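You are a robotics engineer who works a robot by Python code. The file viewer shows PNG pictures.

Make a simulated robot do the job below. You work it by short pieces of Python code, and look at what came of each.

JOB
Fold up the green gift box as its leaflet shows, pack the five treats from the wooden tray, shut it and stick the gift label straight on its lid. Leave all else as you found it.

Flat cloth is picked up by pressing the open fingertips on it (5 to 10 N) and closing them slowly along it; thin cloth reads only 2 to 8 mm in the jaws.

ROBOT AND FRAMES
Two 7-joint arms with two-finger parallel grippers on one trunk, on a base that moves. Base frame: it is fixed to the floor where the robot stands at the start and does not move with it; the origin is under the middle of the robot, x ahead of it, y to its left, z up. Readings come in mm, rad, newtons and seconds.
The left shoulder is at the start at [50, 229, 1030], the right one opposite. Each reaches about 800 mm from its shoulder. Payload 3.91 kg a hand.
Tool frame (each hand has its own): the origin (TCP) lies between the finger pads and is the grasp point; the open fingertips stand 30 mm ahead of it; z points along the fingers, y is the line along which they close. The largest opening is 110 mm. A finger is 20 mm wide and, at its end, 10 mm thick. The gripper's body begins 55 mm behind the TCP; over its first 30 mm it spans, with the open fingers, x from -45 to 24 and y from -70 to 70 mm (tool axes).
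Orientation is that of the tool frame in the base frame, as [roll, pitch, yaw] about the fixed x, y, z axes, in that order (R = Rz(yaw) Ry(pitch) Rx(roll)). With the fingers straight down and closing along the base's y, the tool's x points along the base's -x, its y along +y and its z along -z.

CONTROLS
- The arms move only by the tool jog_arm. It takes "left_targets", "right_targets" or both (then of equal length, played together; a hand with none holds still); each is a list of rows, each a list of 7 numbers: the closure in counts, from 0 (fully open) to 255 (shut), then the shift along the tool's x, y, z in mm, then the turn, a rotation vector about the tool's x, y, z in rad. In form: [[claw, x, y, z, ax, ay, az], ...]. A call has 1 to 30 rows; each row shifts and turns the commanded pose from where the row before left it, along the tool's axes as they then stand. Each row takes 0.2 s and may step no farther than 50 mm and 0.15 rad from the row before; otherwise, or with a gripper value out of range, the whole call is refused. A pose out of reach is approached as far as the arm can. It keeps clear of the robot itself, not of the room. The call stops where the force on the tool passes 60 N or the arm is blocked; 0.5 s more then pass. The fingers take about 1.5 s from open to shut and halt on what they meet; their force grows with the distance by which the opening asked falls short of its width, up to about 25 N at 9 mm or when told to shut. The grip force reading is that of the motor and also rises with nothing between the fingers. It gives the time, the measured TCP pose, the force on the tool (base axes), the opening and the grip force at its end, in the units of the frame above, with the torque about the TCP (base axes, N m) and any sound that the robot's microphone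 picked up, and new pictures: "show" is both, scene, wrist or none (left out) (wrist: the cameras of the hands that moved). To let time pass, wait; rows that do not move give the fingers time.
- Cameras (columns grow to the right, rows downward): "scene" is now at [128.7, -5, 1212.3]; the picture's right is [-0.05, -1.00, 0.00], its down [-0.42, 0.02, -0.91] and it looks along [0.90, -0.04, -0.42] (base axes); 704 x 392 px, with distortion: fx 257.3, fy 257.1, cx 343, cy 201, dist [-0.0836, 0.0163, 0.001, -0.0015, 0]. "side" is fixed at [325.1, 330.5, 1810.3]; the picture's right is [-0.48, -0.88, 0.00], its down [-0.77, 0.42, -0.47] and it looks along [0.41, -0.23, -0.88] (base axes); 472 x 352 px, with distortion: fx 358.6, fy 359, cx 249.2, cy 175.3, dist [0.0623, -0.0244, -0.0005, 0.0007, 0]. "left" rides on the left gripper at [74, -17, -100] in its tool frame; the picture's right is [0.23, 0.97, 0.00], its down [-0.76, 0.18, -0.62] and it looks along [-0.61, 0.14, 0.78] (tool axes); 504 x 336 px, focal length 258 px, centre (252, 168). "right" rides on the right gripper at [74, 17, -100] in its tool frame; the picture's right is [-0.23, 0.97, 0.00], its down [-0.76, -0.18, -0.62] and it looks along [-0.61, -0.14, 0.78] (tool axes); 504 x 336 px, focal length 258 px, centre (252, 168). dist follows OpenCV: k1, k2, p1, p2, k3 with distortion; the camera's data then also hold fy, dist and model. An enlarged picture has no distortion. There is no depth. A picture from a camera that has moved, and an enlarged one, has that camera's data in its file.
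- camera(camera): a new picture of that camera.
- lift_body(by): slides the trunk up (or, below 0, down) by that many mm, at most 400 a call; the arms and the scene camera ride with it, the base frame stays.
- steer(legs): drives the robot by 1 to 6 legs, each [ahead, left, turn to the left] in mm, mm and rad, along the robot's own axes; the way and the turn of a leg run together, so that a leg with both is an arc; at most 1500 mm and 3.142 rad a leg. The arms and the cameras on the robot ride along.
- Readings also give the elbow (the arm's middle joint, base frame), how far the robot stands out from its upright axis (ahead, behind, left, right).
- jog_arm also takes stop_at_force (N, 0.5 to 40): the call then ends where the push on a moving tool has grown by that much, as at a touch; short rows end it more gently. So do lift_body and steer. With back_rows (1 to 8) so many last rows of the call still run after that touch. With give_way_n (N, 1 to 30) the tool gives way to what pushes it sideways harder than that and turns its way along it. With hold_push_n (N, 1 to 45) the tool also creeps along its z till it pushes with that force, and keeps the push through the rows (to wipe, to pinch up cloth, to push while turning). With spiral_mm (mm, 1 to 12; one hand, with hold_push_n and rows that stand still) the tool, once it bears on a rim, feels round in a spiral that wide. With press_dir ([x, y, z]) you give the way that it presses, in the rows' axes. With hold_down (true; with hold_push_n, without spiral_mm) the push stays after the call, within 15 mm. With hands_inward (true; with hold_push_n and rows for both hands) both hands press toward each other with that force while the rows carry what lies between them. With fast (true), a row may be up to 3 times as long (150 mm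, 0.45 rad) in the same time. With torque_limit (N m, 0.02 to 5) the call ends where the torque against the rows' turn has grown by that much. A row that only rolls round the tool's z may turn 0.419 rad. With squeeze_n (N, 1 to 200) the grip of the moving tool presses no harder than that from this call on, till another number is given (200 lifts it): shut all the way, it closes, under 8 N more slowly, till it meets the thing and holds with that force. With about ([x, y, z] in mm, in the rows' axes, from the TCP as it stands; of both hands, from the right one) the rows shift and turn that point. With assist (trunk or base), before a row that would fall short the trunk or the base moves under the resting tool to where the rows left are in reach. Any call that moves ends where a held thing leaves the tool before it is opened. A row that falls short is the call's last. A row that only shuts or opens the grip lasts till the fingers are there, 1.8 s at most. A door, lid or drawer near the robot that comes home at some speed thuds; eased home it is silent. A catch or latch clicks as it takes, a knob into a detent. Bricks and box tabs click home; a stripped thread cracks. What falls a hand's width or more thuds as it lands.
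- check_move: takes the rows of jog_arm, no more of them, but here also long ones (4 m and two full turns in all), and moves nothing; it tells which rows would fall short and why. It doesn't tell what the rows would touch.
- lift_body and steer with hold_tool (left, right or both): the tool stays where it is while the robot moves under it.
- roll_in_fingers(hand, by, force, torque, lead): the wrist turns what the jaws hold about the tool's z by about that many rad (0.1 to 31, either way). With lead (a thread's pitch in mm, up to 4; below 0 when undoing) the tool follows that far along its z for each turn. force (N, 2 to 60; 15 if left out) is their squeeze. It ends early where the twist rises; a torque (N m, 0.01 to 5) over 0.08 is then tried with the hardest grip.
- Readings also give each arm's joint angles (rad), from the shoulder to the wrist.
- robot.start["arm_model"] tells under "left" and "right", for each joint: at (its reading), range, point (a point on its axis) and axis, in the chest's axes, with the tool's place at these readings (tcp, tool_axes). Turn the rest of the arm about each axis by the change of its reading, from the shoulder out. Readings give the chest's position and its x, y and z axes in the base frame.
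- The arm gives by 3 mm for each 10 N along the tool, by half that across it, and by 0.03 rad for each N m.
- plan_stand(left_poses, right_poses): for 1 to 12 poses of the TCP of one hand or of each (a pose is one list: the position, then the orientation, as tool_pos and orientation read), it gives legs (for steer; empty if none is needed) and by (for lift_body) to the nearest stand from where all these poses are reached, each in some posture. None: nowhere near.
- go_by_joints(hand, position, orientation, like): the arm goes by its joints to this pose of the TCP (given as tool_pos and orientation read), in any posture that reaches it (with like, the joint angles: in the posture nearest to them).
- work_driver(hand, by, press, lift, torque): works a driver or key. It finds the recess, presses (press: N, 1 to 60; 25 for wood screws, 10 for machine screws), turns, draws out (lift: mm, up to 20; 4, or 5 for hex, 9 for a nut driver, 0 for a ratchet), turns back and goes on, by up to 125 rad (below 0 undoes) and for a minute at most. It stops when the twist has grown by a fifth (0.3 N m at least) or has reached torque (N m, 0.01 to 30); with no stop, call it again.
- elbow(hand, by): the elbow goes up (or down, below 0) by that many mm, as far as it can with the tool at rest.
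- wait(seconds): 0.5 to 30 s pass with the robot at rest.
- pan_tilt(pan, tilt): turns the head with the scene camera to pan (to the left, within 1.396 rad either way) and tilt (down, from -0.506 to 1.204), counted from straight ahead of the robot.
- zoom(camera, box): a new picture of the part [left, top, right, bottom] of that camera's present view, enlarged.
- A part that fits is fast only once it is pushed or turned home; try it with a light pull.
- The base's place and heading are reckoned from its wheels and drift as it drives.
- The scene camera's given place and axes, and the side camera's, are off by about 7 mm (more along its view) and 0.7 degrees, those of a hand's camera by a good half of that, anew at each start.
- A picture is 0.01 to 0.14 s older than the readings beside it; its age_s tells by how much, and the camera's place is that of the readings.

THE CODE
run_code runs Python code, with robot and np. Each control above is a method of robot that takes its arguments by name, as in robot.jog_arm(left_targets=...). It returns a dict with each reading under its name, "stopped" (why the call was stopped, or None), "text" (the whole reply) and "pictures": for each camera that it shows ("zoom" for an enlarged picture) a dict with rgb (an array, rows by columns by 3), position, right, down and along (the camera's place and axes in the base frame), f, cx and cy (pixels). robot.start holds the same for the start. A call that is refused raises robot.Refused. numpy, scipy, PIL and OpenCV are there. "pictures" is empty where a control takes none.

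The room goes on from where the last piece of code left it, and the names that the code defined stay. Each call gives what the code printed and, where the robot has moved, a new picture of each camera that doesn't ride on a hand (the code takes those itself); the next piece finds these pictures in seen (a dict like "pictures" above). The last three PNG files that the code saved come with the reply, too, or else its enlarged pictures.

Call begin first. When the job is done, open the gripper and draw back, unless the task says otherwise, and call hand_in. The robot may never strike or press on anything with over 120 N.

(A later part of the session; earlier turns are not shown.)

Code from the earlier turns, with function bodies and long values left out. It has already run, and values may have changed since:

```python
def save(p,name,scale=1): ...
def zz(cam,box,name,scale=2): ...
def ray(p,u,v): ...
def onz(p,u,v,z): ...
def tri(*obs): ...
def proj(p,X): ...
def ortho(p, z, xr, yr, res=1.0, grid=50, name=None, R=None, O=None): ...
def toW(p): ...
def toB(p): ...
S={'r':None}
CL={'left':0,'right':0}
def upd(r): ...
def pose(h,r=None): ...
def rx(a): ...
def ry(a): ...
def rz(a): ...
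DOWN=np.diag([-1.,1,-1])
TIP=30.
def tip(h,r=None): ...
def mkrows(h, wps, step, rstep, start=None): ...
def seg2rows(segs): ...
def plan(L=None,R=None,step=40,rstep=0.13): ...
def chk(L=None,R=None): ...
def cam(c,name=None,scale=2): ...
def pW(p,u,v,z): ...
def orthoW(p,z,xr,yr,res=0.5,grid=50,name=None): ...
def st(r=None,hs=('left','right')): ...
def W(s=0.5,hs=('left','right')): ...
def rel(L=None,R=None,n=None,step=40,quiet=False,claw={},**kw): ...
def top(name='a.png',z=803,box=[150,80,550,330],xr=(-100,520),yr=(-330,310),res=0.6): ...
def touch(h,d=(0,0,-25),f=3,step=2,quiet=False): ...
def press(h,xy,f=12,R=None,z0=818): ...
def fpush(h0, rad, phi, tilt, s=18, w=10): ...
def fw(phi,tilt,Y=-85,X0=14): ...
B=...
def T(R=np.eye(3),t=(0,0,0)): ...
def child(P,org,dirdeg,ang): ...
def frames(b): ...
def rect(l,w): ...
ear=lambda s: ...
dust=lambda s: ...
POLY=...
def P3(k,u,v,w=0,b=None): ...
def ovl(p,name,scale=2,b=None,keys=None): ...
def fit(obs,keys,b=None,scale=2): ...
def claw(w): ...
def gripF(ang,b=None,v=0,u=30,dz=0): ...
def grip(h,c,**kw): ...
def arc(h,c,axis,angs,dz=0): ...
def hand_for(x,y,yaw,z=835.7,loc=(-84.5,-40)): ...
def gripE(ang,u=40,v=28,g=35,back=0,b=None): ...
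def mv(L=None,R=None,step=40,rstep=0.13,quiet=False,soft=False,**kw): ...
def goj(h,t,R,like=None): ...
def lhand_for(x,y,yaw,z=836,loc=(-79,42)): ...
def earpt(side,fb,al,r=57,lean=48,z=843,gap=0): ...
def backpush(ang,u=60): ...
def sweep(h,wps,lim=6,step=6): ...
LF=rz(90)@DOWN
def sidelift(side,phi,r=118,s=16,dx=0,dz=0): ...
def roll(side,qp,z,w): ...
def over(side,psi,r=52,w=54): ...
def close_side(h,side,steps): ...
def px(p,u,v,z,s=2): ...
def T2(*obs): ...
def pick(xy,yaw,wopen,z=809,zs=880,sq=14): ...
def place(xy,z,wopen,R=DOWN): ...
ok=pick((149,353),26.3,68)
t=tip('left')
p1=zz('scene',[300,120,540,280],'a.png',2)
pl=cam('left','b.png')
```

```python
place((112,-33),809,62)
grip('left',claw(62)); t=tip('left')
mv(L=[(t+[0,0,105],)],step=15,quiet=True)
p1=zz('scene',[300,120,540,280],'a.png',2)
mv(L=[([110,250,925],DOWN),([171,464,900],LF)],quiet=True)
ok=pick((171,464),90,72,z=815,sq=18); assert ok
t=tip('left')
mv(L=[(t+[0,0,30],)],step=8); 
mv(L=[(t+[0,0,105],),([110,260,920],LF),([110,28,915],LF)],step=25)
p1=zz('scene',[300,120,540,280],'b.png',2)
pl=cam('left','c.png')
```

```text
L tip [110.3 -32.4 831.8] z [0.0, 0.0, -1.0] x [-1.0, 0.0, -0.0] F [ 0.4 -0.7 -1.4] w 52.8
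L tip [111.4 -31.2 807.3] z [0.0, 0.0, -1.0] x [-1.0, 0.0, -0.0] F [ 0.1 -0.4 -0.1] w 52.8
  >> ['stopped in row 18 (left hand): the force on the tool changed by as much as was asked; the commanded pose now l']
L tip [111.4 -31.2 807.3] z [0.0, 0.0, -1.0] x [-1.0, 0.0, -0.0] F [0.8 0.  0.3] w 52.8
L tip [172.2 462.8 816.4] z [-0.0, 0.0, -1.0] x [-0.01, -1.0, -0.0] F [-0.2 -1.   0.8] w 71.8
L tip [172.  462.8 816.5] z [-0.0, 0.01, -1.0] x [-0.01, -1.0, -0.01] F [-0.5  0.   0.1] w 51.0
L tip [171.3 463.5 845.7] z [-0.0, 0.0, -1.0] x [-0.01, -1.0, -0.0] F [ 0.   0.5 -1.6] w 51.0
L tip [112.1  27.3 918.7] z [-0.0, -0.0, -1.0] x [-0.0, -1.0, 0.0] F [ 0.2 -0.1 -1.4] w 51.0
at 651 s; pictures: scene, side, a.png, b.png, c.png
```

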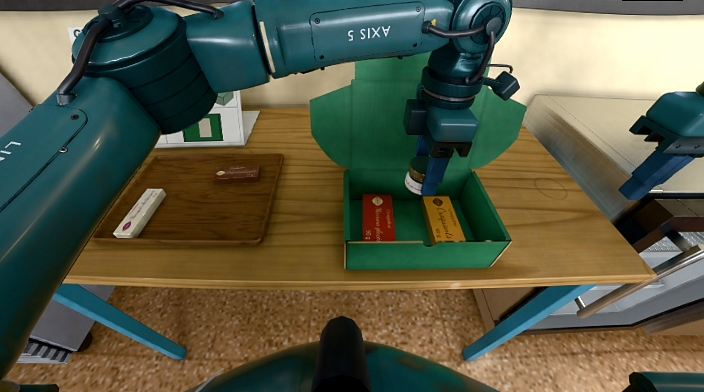

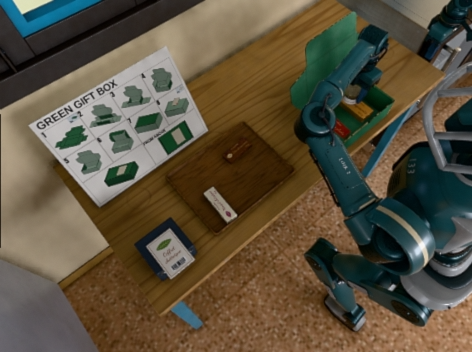

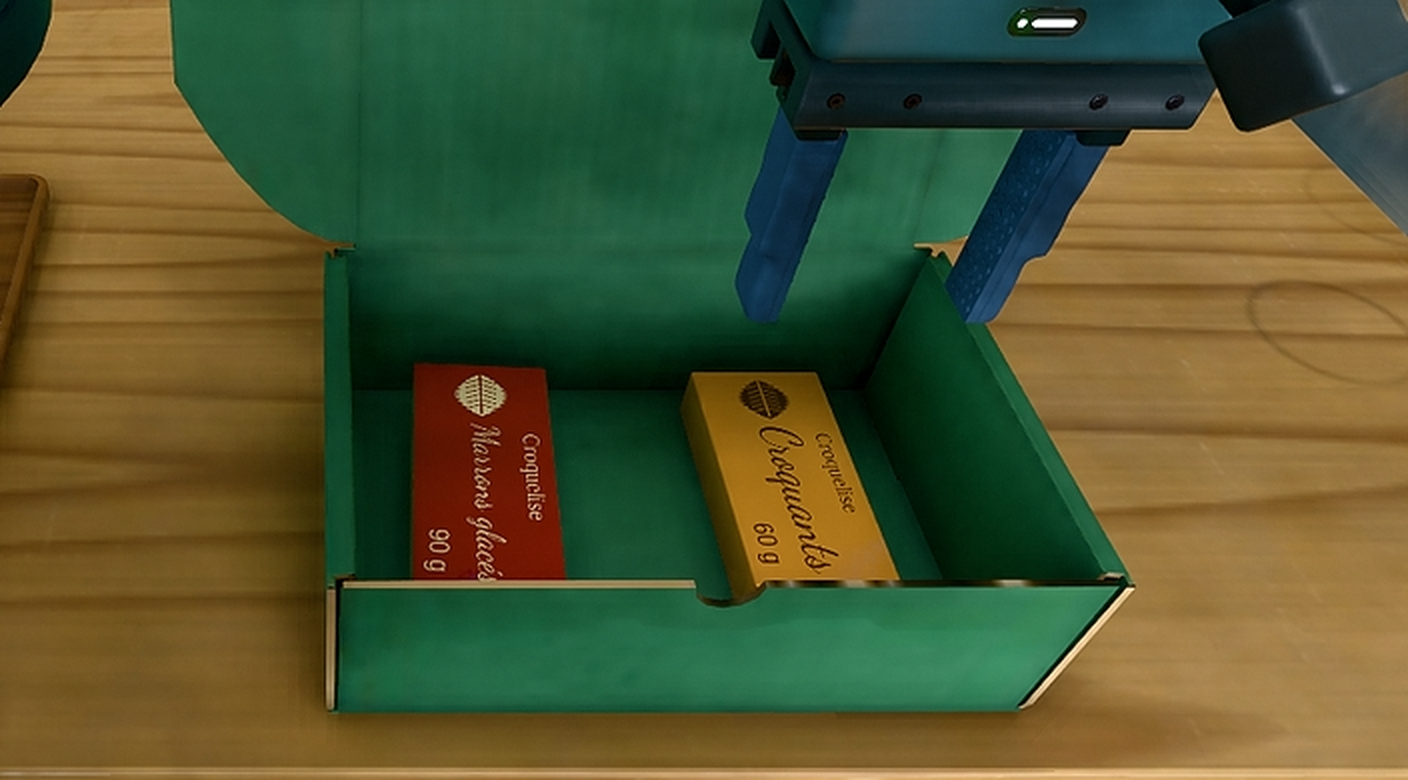

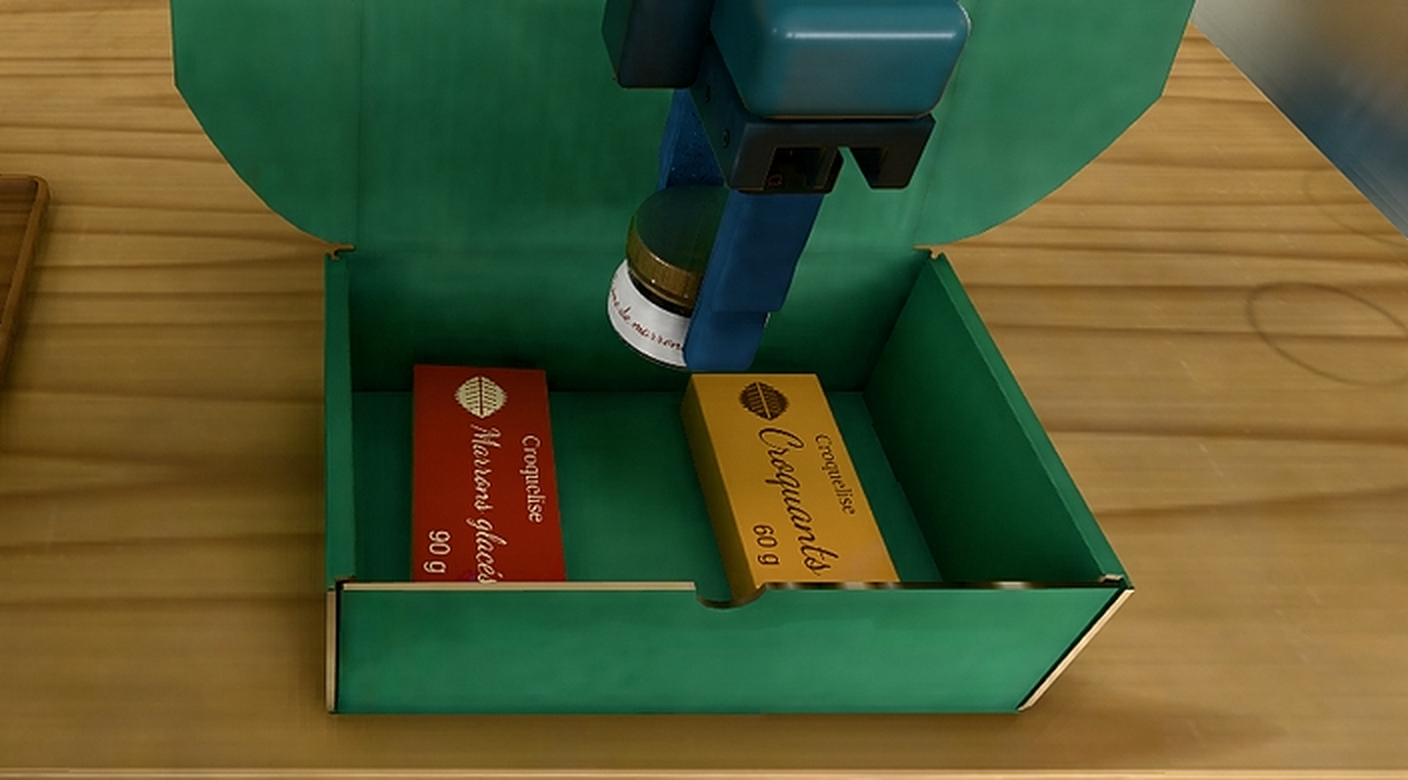

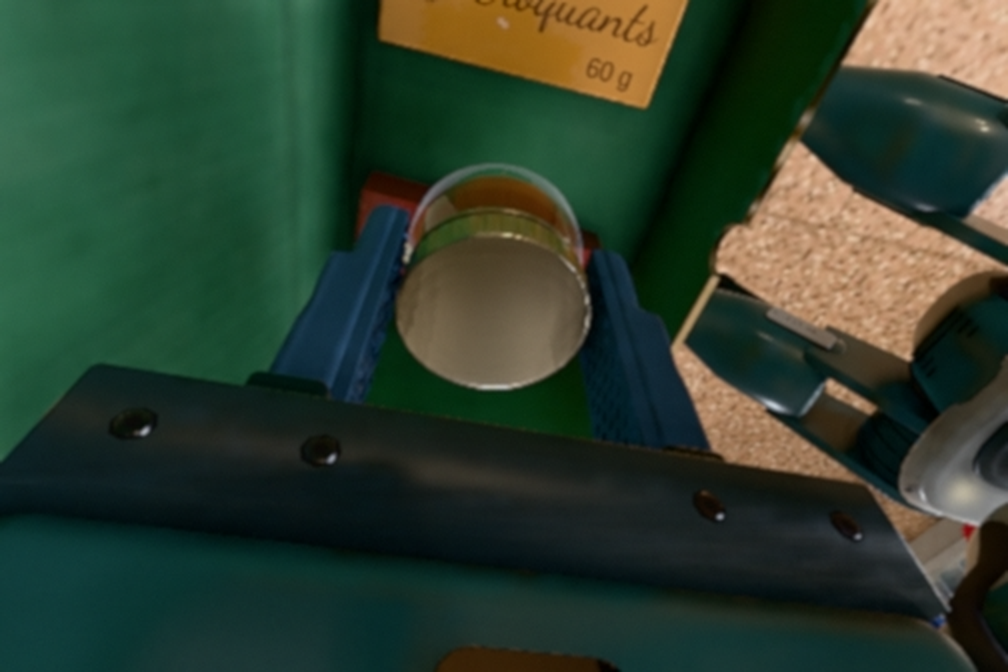

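```python
place((110,26.5),816,60,LF)
grip('left',claw(62)); t=tip('left')
mv(L=[(t+[0,0,100],)],step=15,quiet=True)
mv(L=[([110,250,925],LF),([136,554.5,900],DOWN,claw(54))],quiet=True)
p1=zz('scene',[300,120,540,280],'a.png',2)
ok=pick((136,554.5),-2,54,z=807); assert ok
t=tip('left')
mv(L=[(t+[0,0,30],)],step=8); 
mv(L=[(t+[0,0,110],),([112,260,920],DOWN),([112,87,915],rz(-2)@DOWN)],step=25)
p1=zz('scene',[300,120,540,280],'b.png',2)
pl=cam('left','c.png')
```

```text
L tip [110.9  27.1 836.5] z [0.0, -0.0, -1.0] x [0.0, -1.0, 0.0] F [-0.4  0.7 -1.2] w 51.0
L tip [111.1  26.2 817.5] z [0.0, -0.0, -1.0] x [0.0, -1.0, 0.0] F [-0.1  0.1  0.9] w 51.0
  >> ['stopped in row 16 (left hand): the force on the tool changed by as much as was asked; the commanded pose now l']
L tip [111.1  26.3 817.5] z [0.0, -0.0, -1.0] x [0.0, -1.0, 0.0] F [ 0.6 -0.2 -0.1] w 51.0
L tip [136.7 556.3 807.6] z [-0.0, 0.0, -1.0] x [-1.0, 0.03, 0.0] F [-0.3  0.7  1.1] w 54.0
L tip [136.6 556.2 807.6] z [-0.0, -0.0, -1.0] x [-1.0, 0.04, 0.0] F [ 0.3 -0.1  0.4] w 35.4
L tip [136.3 556.5 836.8] z [-0.0, -0.0, -1.0] x [-1.0, 0.04, 0.0] F [ 0.5  0.3 -0.5] w 35.4
L tip [113.5  87.3 916.4] z [0.0, -0.01, -1.0] x [-1.0, 0.03, -0.0] F [-0.2  1.2 -0.9] w 35.4
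at 677 s; pictures: scene, side, a.png, b.png, c.png
```

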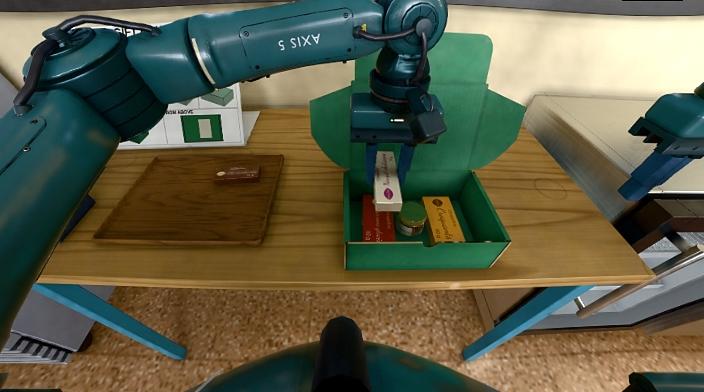

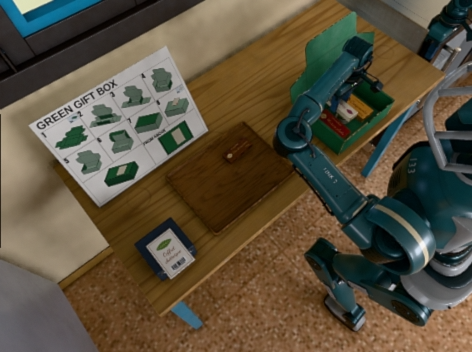

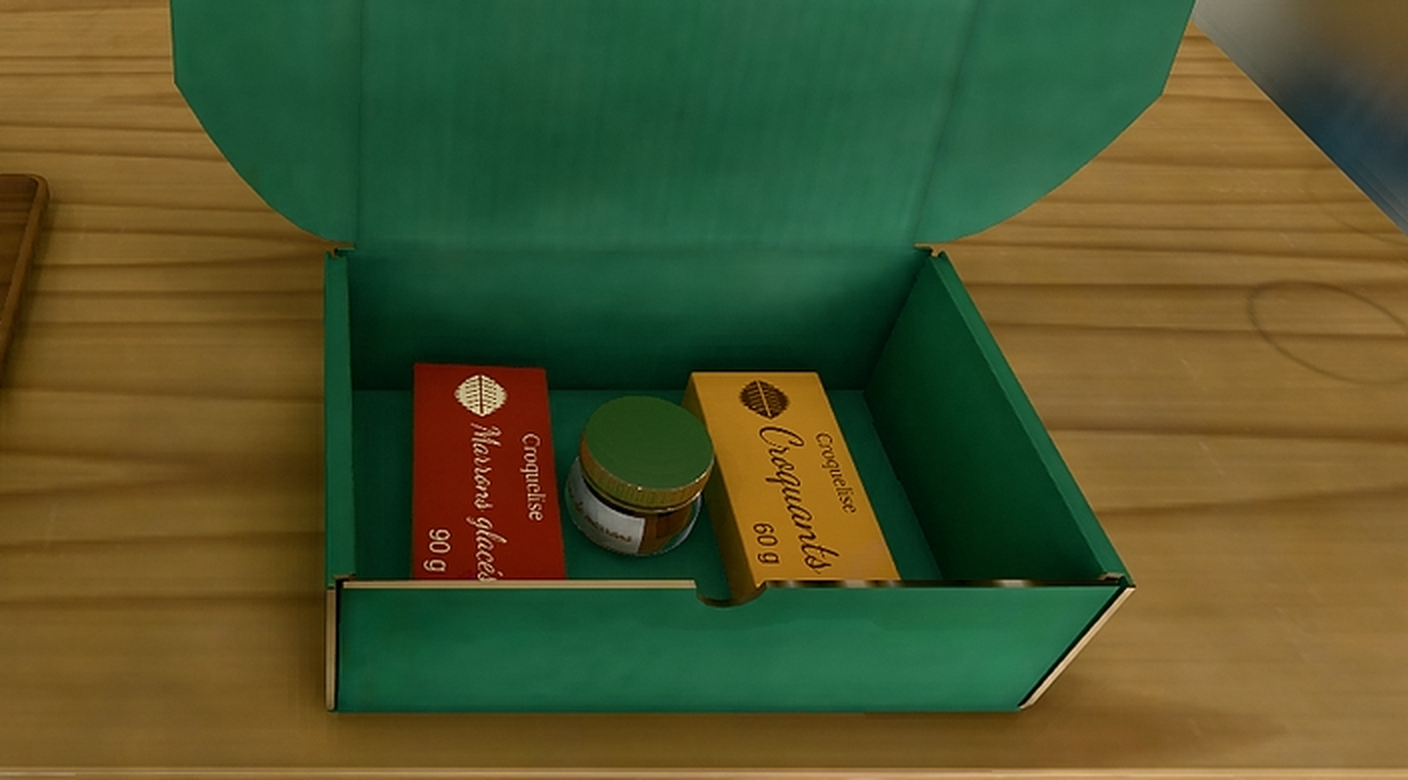

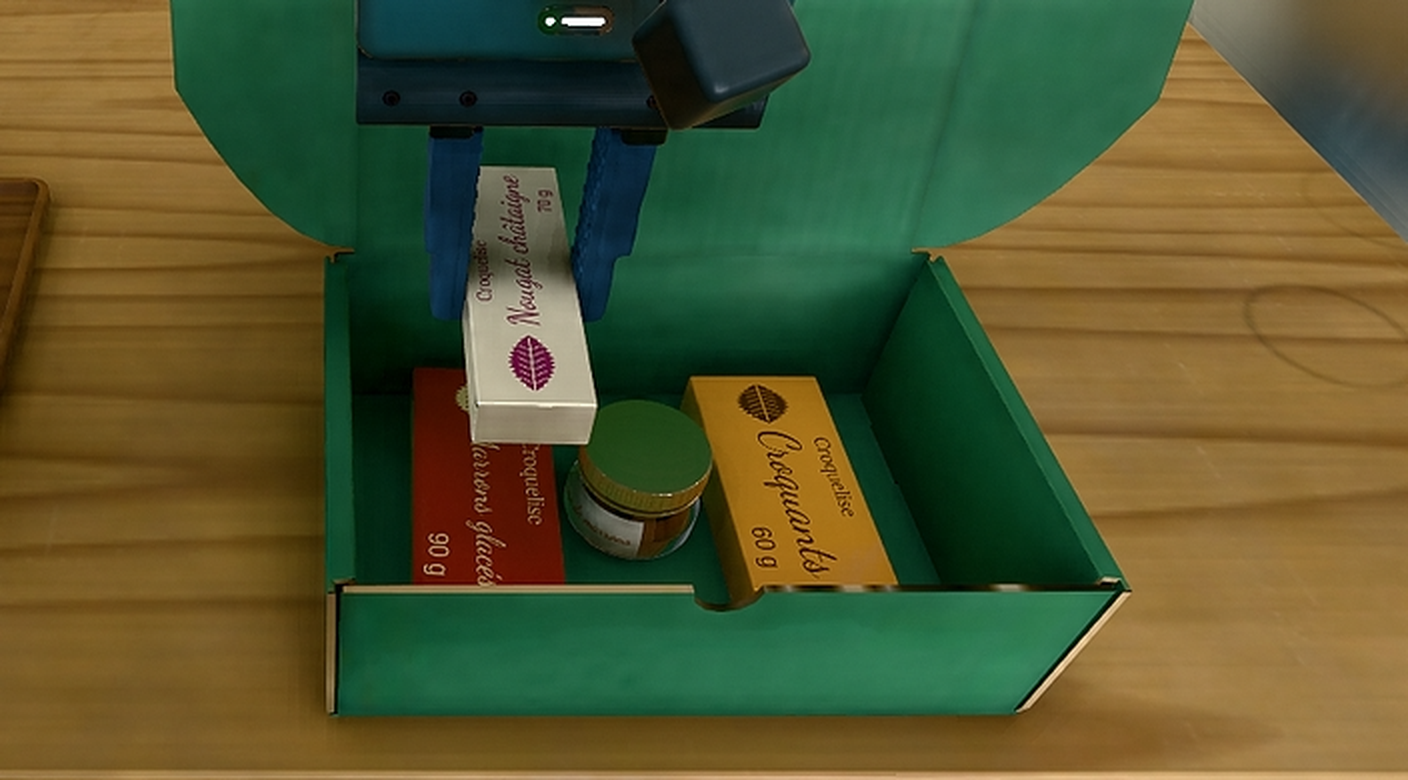

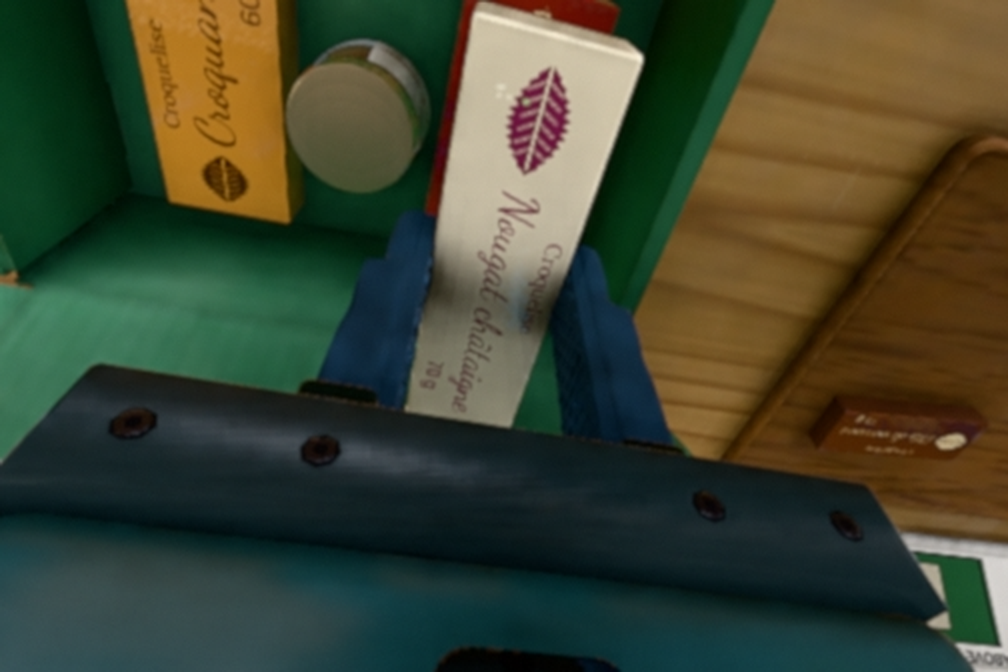

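```python
place((111,89),831,43,rz(-2)@DOWN)
grip('left',claw(43)); t=tip('left')
mv(L=[(t+[0,0,85],)],step=15,quiet=True)
mv(L=[([110,270,925],rz(30)@DOWN),([150,390,915],rz(95)@DOWN),([248,391.5,900],rz(95)@DOWN,claw(56))],quiet=True)
ok=pick((248,391.5),95,56,z=807); assert ok
t=tip('left')
mv(L=[(t+[0,0,30],)],step=8); 
mv(L=[(t+[0,0,110],),([130,380,920],rz(60)@DOWN),([112,240,920],DOWN),([113,-33,918],DOWN)],step=25)
p1=zz('scene',[300,120,540,280],'b.png',2)
pl=cam('left','c.png')
```

```text
L tip [110.3  89.8 852.1] z [0.0, 0.0, -1.0] x [-1.0, 0.04, -0.0] F [-0.6 -0.2 -1. ] w 35.4
L tip [110.5  88.5 830.7] z [-0.0, -0.0, -1.0] x [-1.0, 0.04, 0.0] F [-0.6 -0.6  1. ] w 35.4
  >> ['stopped in row 18 (left hand): the force on the tool changed by as much as was asked; the commanded pose now l']
L tip [110.4  88.6 830.7] z [-0.0, -0.0, -1.0] x [-1.0, 0.04, 0.0] F [-0.1 -0.3  0.7] w 35.4
L tip [248.3 390.8 804. ] z [-0.0, 0.01, -1.0] x [0.09, -1.0, -0.01] F [-0.2  0.5  1.7] w 56.4
L tip [248.3 391.1 806.3] z [0.01, 0.0, -1.0] x [0.09, -1.0, -0.0] F [-0.7 -0.  -0.6] w 39.6
L tip [248.2 389.8 835.7] z [0.01, 0.01, -1.0] x [0.09, -1.0, -0.01] F [-0.2  0.   0.7] w 39.6
L tip [113.4 -30.9 918.8] z [0.0, -0.0, -1.0] x [-1.0, 0.0, -0.0] F [ 0.7  0.9 -0.9] w 39.6
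at 704 s; pictures: scene, side, b.png, c.png
```

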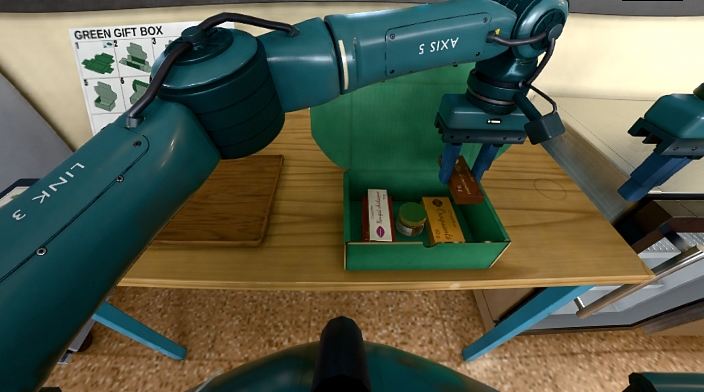

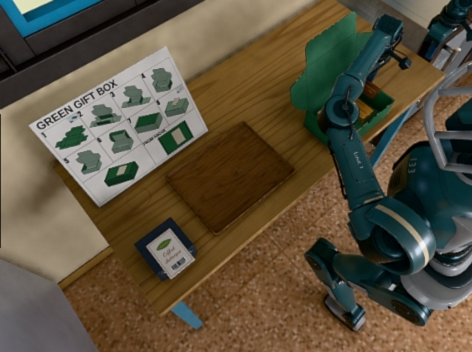

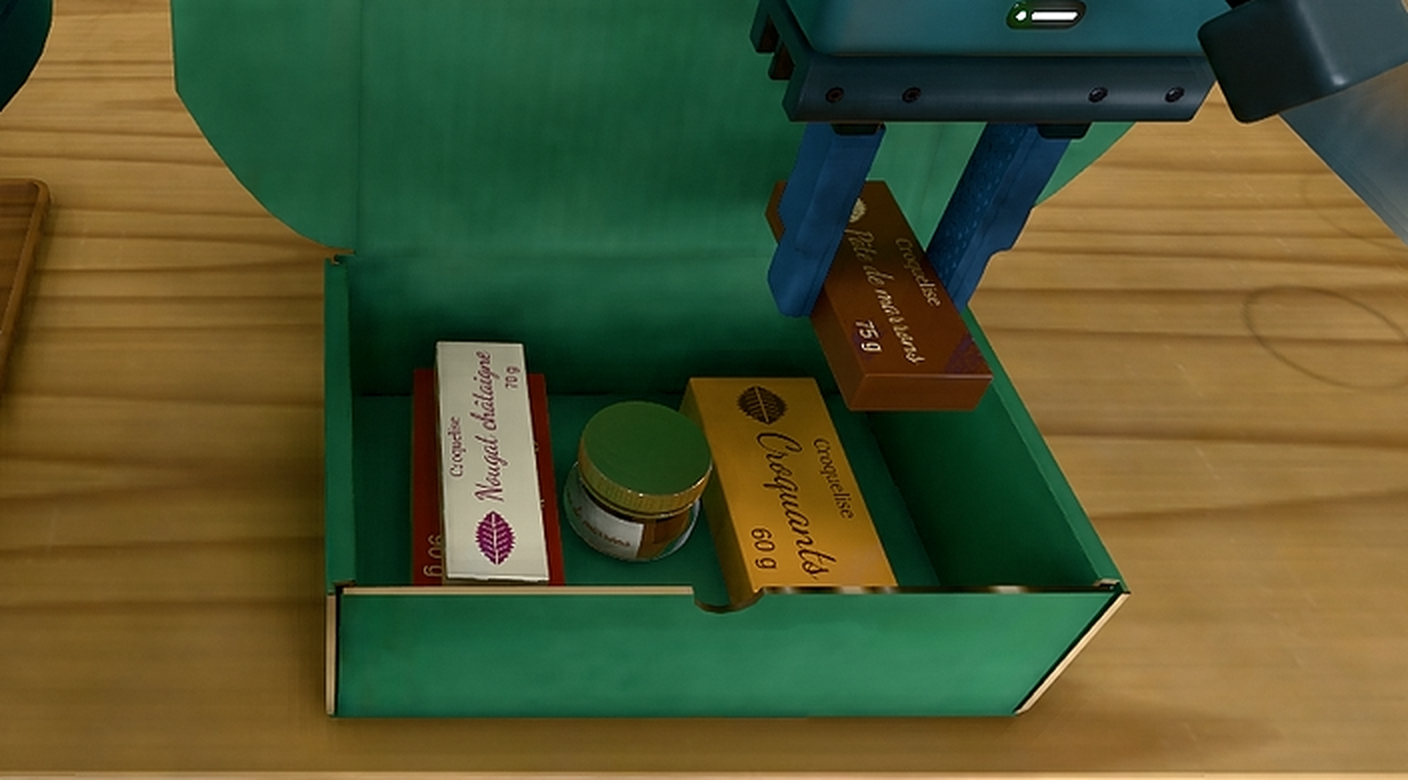

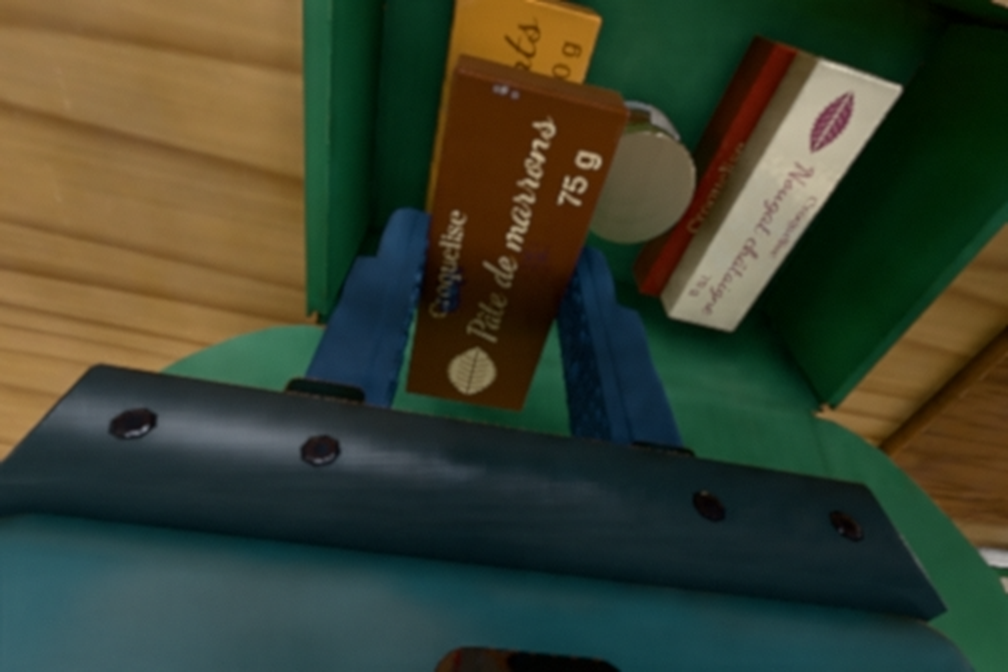

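```python
place((113,-35),829,46)
grip('left',claw(46)); t=tip('left')
mv(L=[(t+[0,0,90],)],step=15,quiet=True)
mv(L=[([60,250,960],DOWN),([40,380,980],DOWN)],R=[(None,),([30,-120,980],DOWN)],quiet=True)
grip('left',255,squeeze_n=200)
r=upd(robot.steer(legs=[[0,-126,0]])); st(); print(r['stopped'],toW(r['chest position']),r['robot x, y, heading'])
p1=zz('scene',[170,10,520,290],'a.png',2); ovl(p1,'a.png')
p3=zz('side',[280,0,440,170],'b.png',2)
```

```text
L tip [112.1 -35.  850.2] z [-0.01, -0.0, -1.0] x [-1.0, 0.0, 0.01] F [ 0.3 -0.3 -0.1] w 39.6
L tip [111.7 -35.  829.2] z [-0.01, -0.0, -1.0] x [-1.0, 0.0, 0.01] F [-0.8 -0.1  0.5] w 39.6
  >> ['stopped in row 16 (left hand): the force on the tool changed by as much as was asked; the commanded pose now l']
L tip [111.7 -35.1 829.2] z [-0.01, -0.0, -1.0] x [-1.0, 0.0, 0.01] F [-0.2  0.6 -0.9] w 39.6
L tip [ 39.2 255.8 979.5] z [-0.0, -0.0, -1.0] x [-1.0, 0.0, 0.0] F [-0.  -0.2  1. ] w 0.2
R tip [  28.7 -243.6  979.6] z [-0.0, 0.0, -1.0] x [-1.0, 0.0, 0.0] F [0.3 0.  0.7] w 0.2
None [-306.5   29.4 1034.3] [424.0, -411.8, 0.219]
at 720 s; pictures: scene, side, a.png, b.png
```

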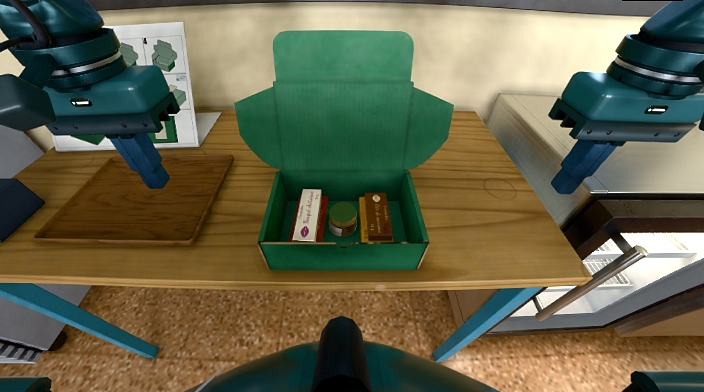

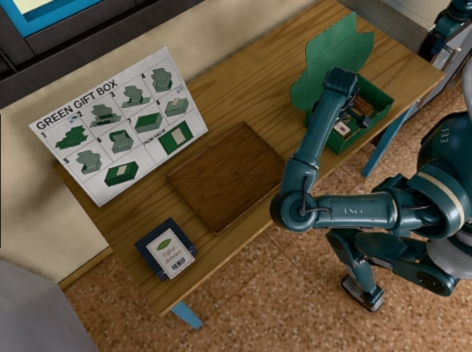

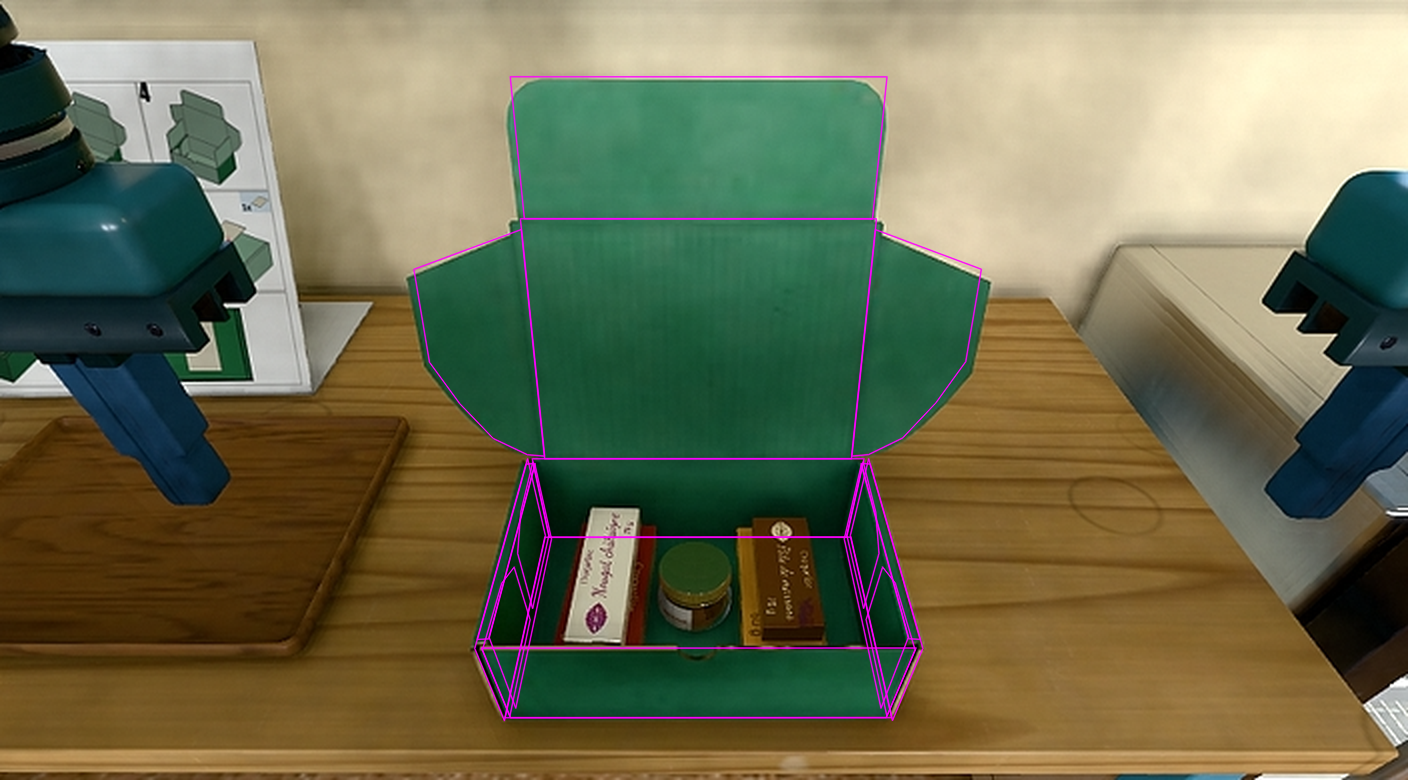

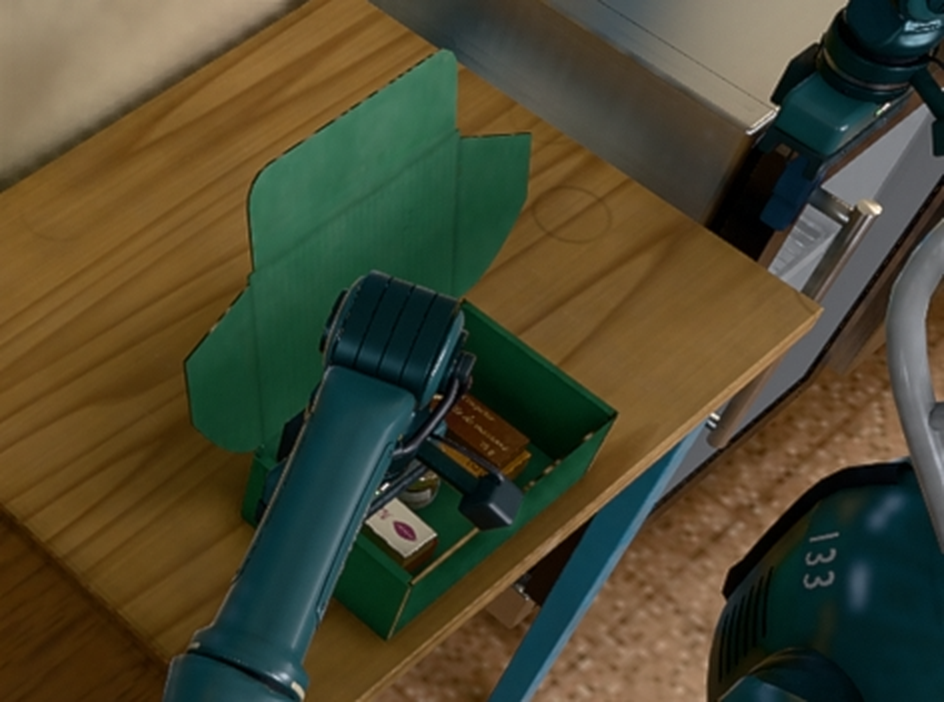

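```python
def frames(b):
    base=T(rz(b['yaw'])@ry(b['pitch'])@rx(b['roll']),(b['x'],b['y'],b['z'])); f={'base':base}
    f['F']=child(base,(-80,0),180,b['F']); f['Bk']=child(base,(80,0),0,b['Bk'])
    f['lid']=child(f['Bk'],(79,0),0,b['lid']); f['tuck']=child(f['lid'],(b.get('LL',155),0),0,b['tuck'])
    for k,s in (('L',1),('R',-1)):
        f['F'+k]=child(f['F'],(0,-s*119),-s*90,b['F'+k]); f['B'+k]=child(f['Bk'],(0,s*119),s*90,b['B'+k])
        f['o'+k]=child(base,(0,s*122.5),s*90,b['o'+k]); f['s'+k]=child(f['o'+k],(78.5,0),0,b['s'+k]); f['i'+k]=child(f['s'+k],(6.5,0),0,b['i'+k])
        f['d'+k]=child(f['lid'],(0,s*110),s*90,b['d'+k])
    return f
B['LL']=155
b=fit([(p1,'base',(-82,124),(504,718)),(p1,'base',(-82,-124),(892,718)),(p1,'dL',(71,-126),(408,279)),(p1,'dR',(71,126),(990,282)),(p1,'tuck',(0,112),(510,221)),(p1,'tuck',(0,-112),(883,223)),(p1,'tuck',(73,0),(698,80)),(p1,'F',(78,0),(697,648))],['x','y','yaw','lid','LL'])
B.update(lid=b['lid'])
def gripD(side,ang,d=27,u=92,g=30,back=0,b=None):
    bb=dict(b or B); bb['d'+side]=ang; f=frames(bb); M=f['d'+side]
    ed=M[:3,0]; eu=f['lid'][:3,0]; g=np.radians(g)
    z=-(ed*np.cos(g)+eu*np.sin(g)); x=eu*np.cos(g)-ed*np.sin(g)
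    return M[:3,3]+d*ed+u*eu-z*back, np.c_[x,np.cross(z,x),z]
for sd,k in (('L','L'),('R','R')):
    print(gripD(sd,0)[0],gripD(sd,0)[1].round(2).tolist())
    mid=rz(90 if sd=='L' else -90)@DOWN
    chk(**{k:[(None,mid),gripD(sd,0,back=80),gripD(sd,0)]+[gripD(sd,a) for a in (45,90,115,138)]})
print(S['r']['left_joint angles'],S['r']['right_joint angles'])
```

```text
{'x': 101.5, 'y': 28.3, 'yaw': -0.2, 'lid': -13.0, 'LL': 152.6} res mm [-2.3  1.5  1.2  2.2 -2.2 -5.3  0.3 -7.3  0.2  2.4  2.2  1.4  0.4 -2.9  0.1  0.1]
[205.6 165.  969.8] [[0.21, -0.97, -0.12], [-0.5, 0.0, -0.87], [0.84, 0.24, -0.49]]
every row is in reach
[ 205.6 -109.   969.8] [[0.21, 0.97, -0.12], [0.5, 0.0, 0.87], [0.84, -0.24, -0.49]]
right hand would fall short: row 7, 8, 9 (row 7: joint 3, 7 at its end (1 is at the shoulder); short by 41.0 mm and 0.768 rad; another posture of the arm reaches the last pose; with assist the robot looks for a place from which the rows are in reach)
[1.929, 1.007, -1.389, 2.098, -1.145, 1.88, -1.969] [1.979, 1.162, -1.431, 2.117, 1.997, -1.911, 1.042]
at 720 s; pictures: scene, side
```

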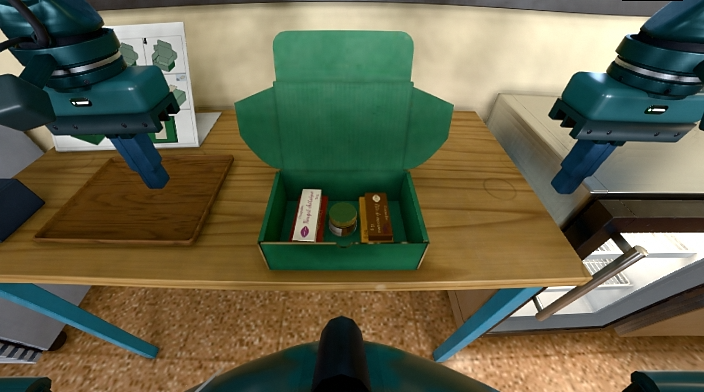

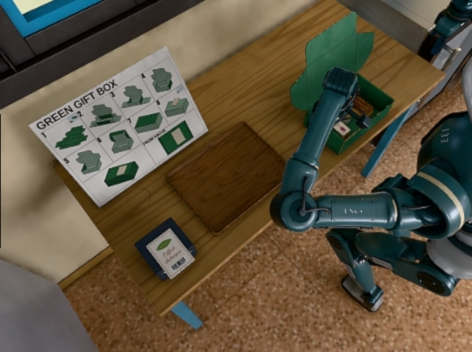

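```python
print(B)
st()
p=cam('scene','a.png')
```

```text
{'x': 102, 'y': 28, 'yaw': 0, 'z': 801.5, 'pitch': 0, 'roll': 0, 'F': 89, 'Bk': 89, 'lid': -13.00101865700657, 'tuck': 0, 'FL': 90, 'FR': 90, 'BL': 90, 'BR': 90, 'oL': 90, 'oR': 90, 'sL': 85, 'sR': 85, 'iL': 95, 'iR': 95, 'dL': 0, 'dR': -1.7388683338132616, 'LL': 155}
L tip [ 39.2 255.8 979.5] z [-0.0, -0.0, -1.0] x [-1.0, 0.0, 0.0] F [-0.  -0.2  1. ] w 0.2
R tip [  28.7 -243.6  979.6] z [-0.0, 0.0, -1.0] x [-1.0, 0.0, 0.0] F [0.3 0.  0.7] w 0.2
at 720 s; pictures: a.png
```

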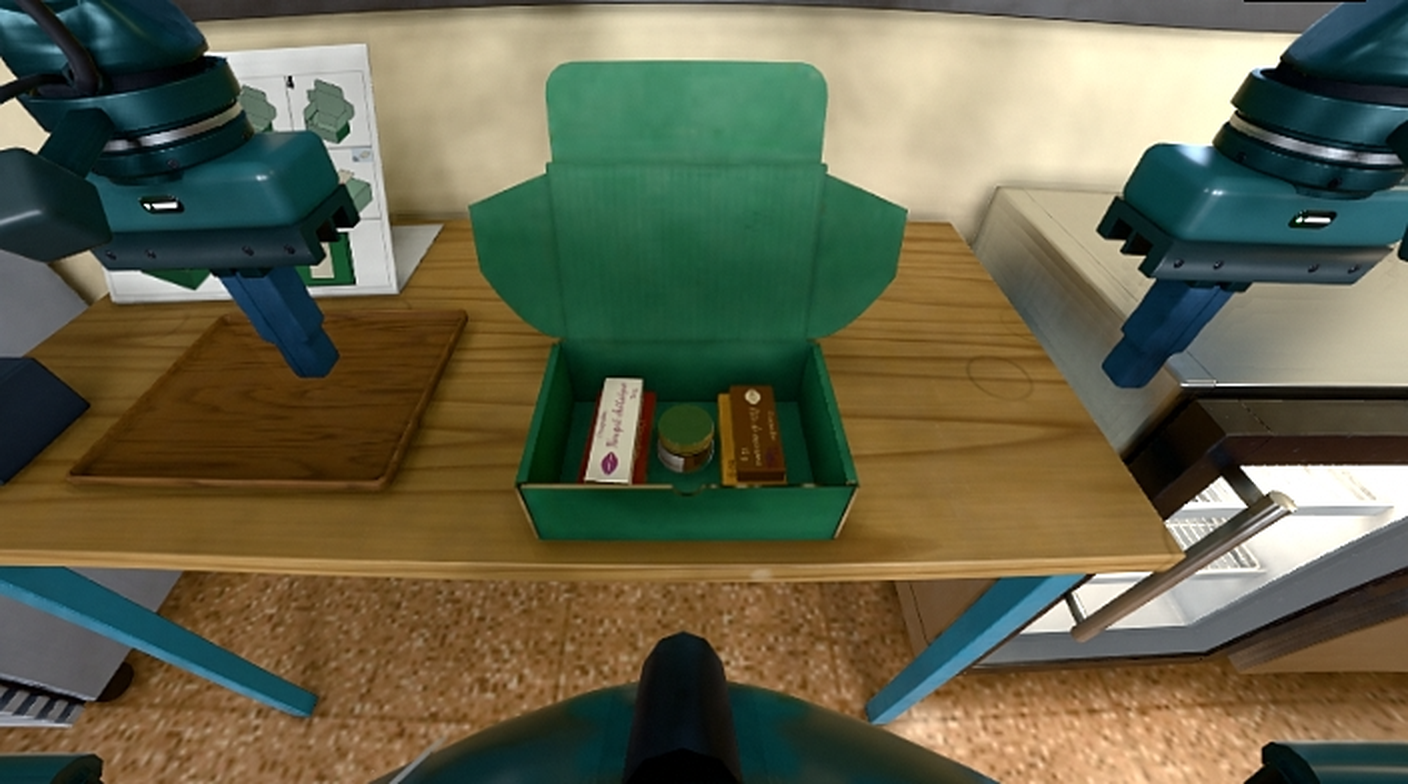

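```python
print(TIP, POLY['lid'],POLY['tuck'],POLY['dL'],POLY['dR'],CL)
pl=cam('left'); ovl(pl,'a.png',keys=['lid','tuck','dL','dR','F','Bk'])
pr=cam('right'); ovl(pr,'b.png',keys=['lid','tuck','dL','dR','F','Bk'])
ps=cam('scene'); ovl(ps,'c.png',keys=['lid','tuck','dL','dR','F','Bk'])
```

```text
30.0 [(0, -110), (155, -110), (155, 110), (0, 110)] [(0, -107.5), (73, -107.5), (73, 107.5), (0, 107.5)] [(0, -2), (12, -3), (35, -15), (55, -40), (71, -68), (71, -126), (0, -149)] [(0, 2), (12, 3), (35, 15), (55, 40), (71, 68), (71, 126), (0, 149)] {'left': 255, 'right': 255}
at 720 s; pictures: a.png, b.png, c.png
```

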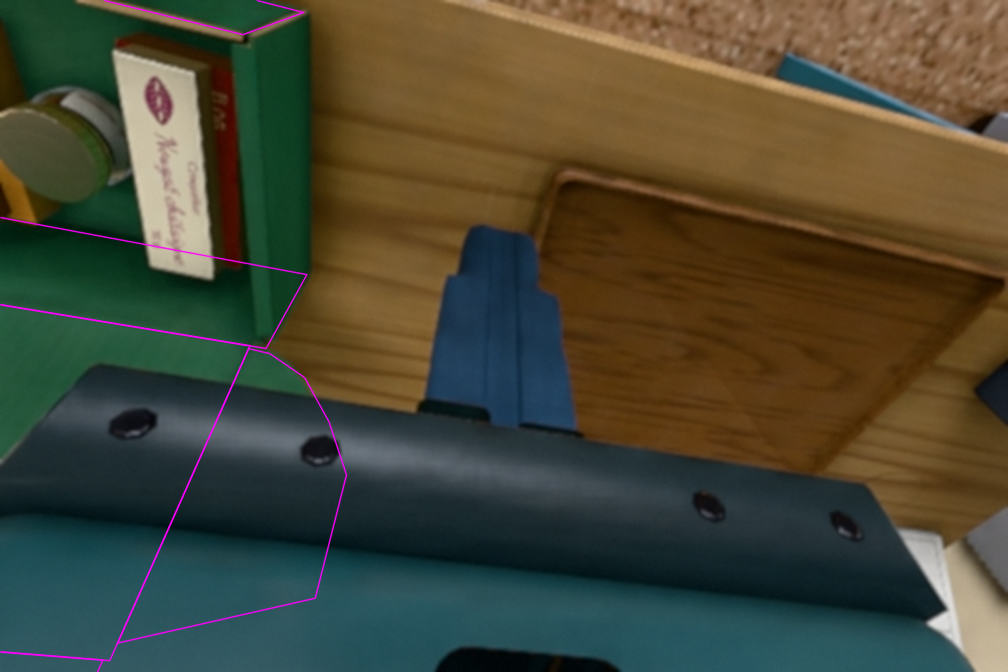

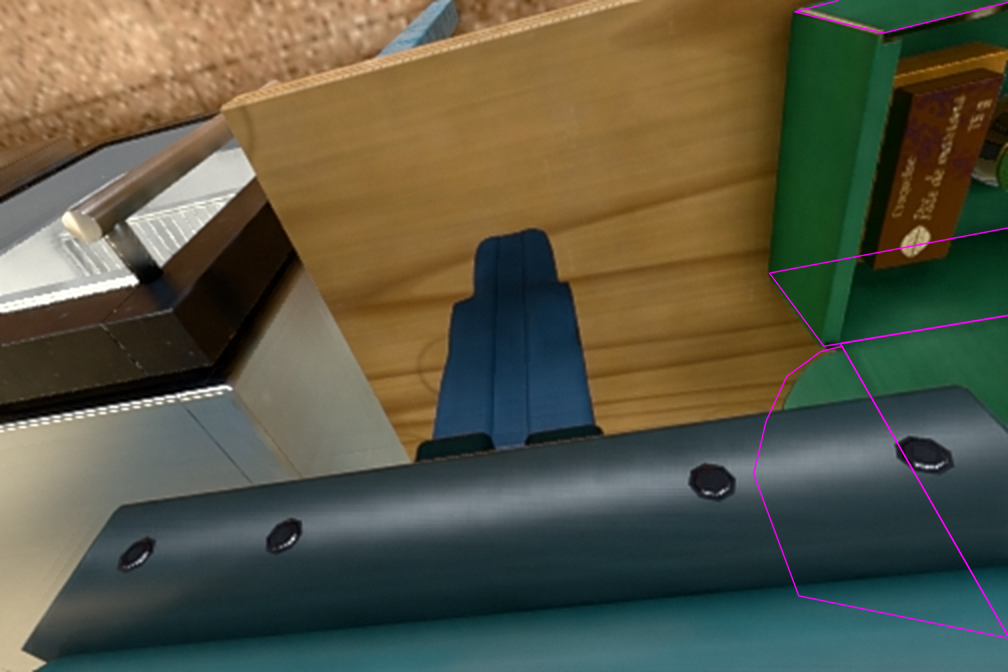

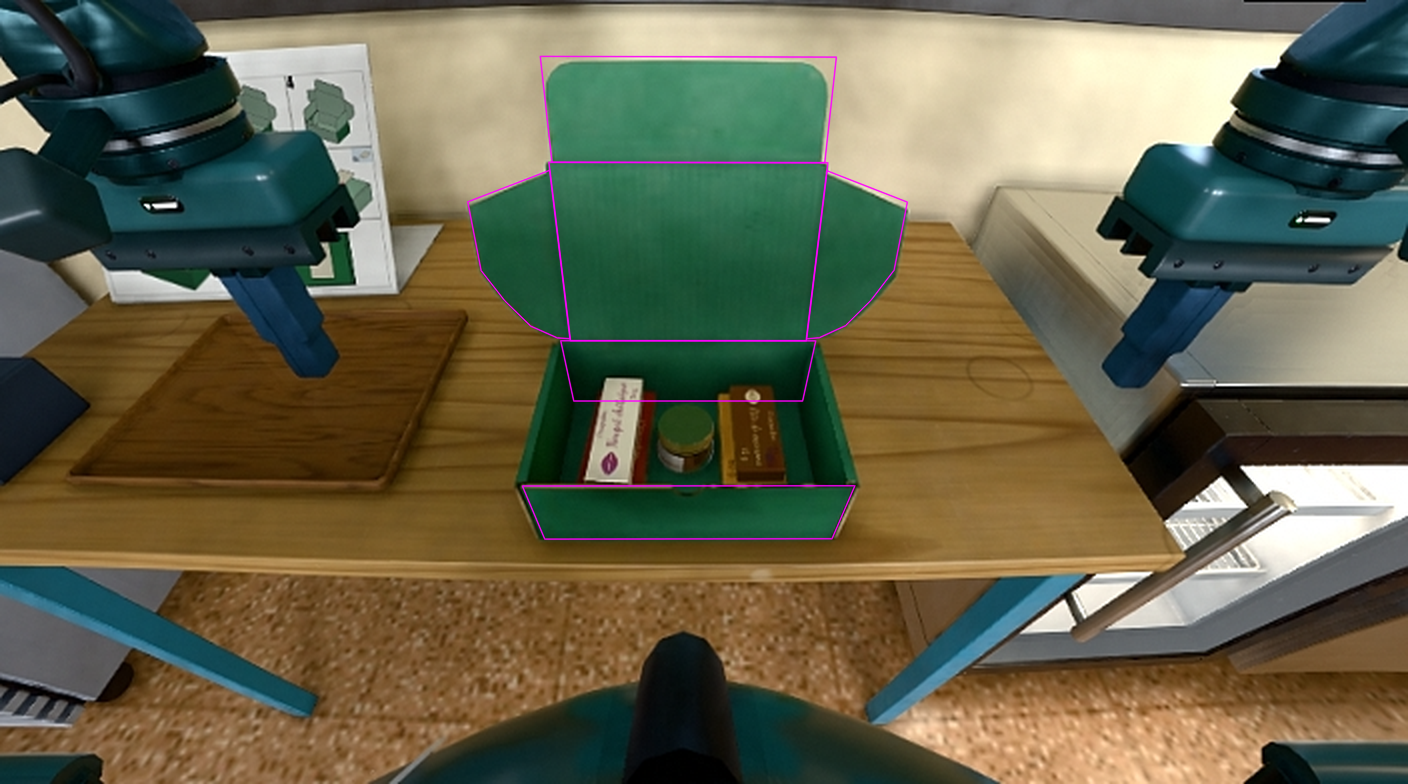

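```python
B['lid']=-16; B['dR']=0
t,R=gripD('L',0,back=90); print(t,R)
mv(L=[([80,280,1030],rz(90)@DOWN,claw(50)),(t,R,claw(50))])
pl=cam('left'); ovl(pl,'a.png',keys=['lid','tuck','dL','dR','F','Bk']); save(pl,'b.png',2)
```

```text
[ 223.4  242.9 1011.5] [[ 0.3 -1.  -0.1]
 [-0.5  0.  -0.9]
 [ 0.8  0.3 -0.5]]
L tip [ 222.7  242.9 1011. ] z [-0.14, -0.87, -0.48] x [0.25, -0.5, 0.83] F [ 0.1 -0.8  1.1] w 49.9
at 724 s; pictures: scene, side, a.png, b.png
```

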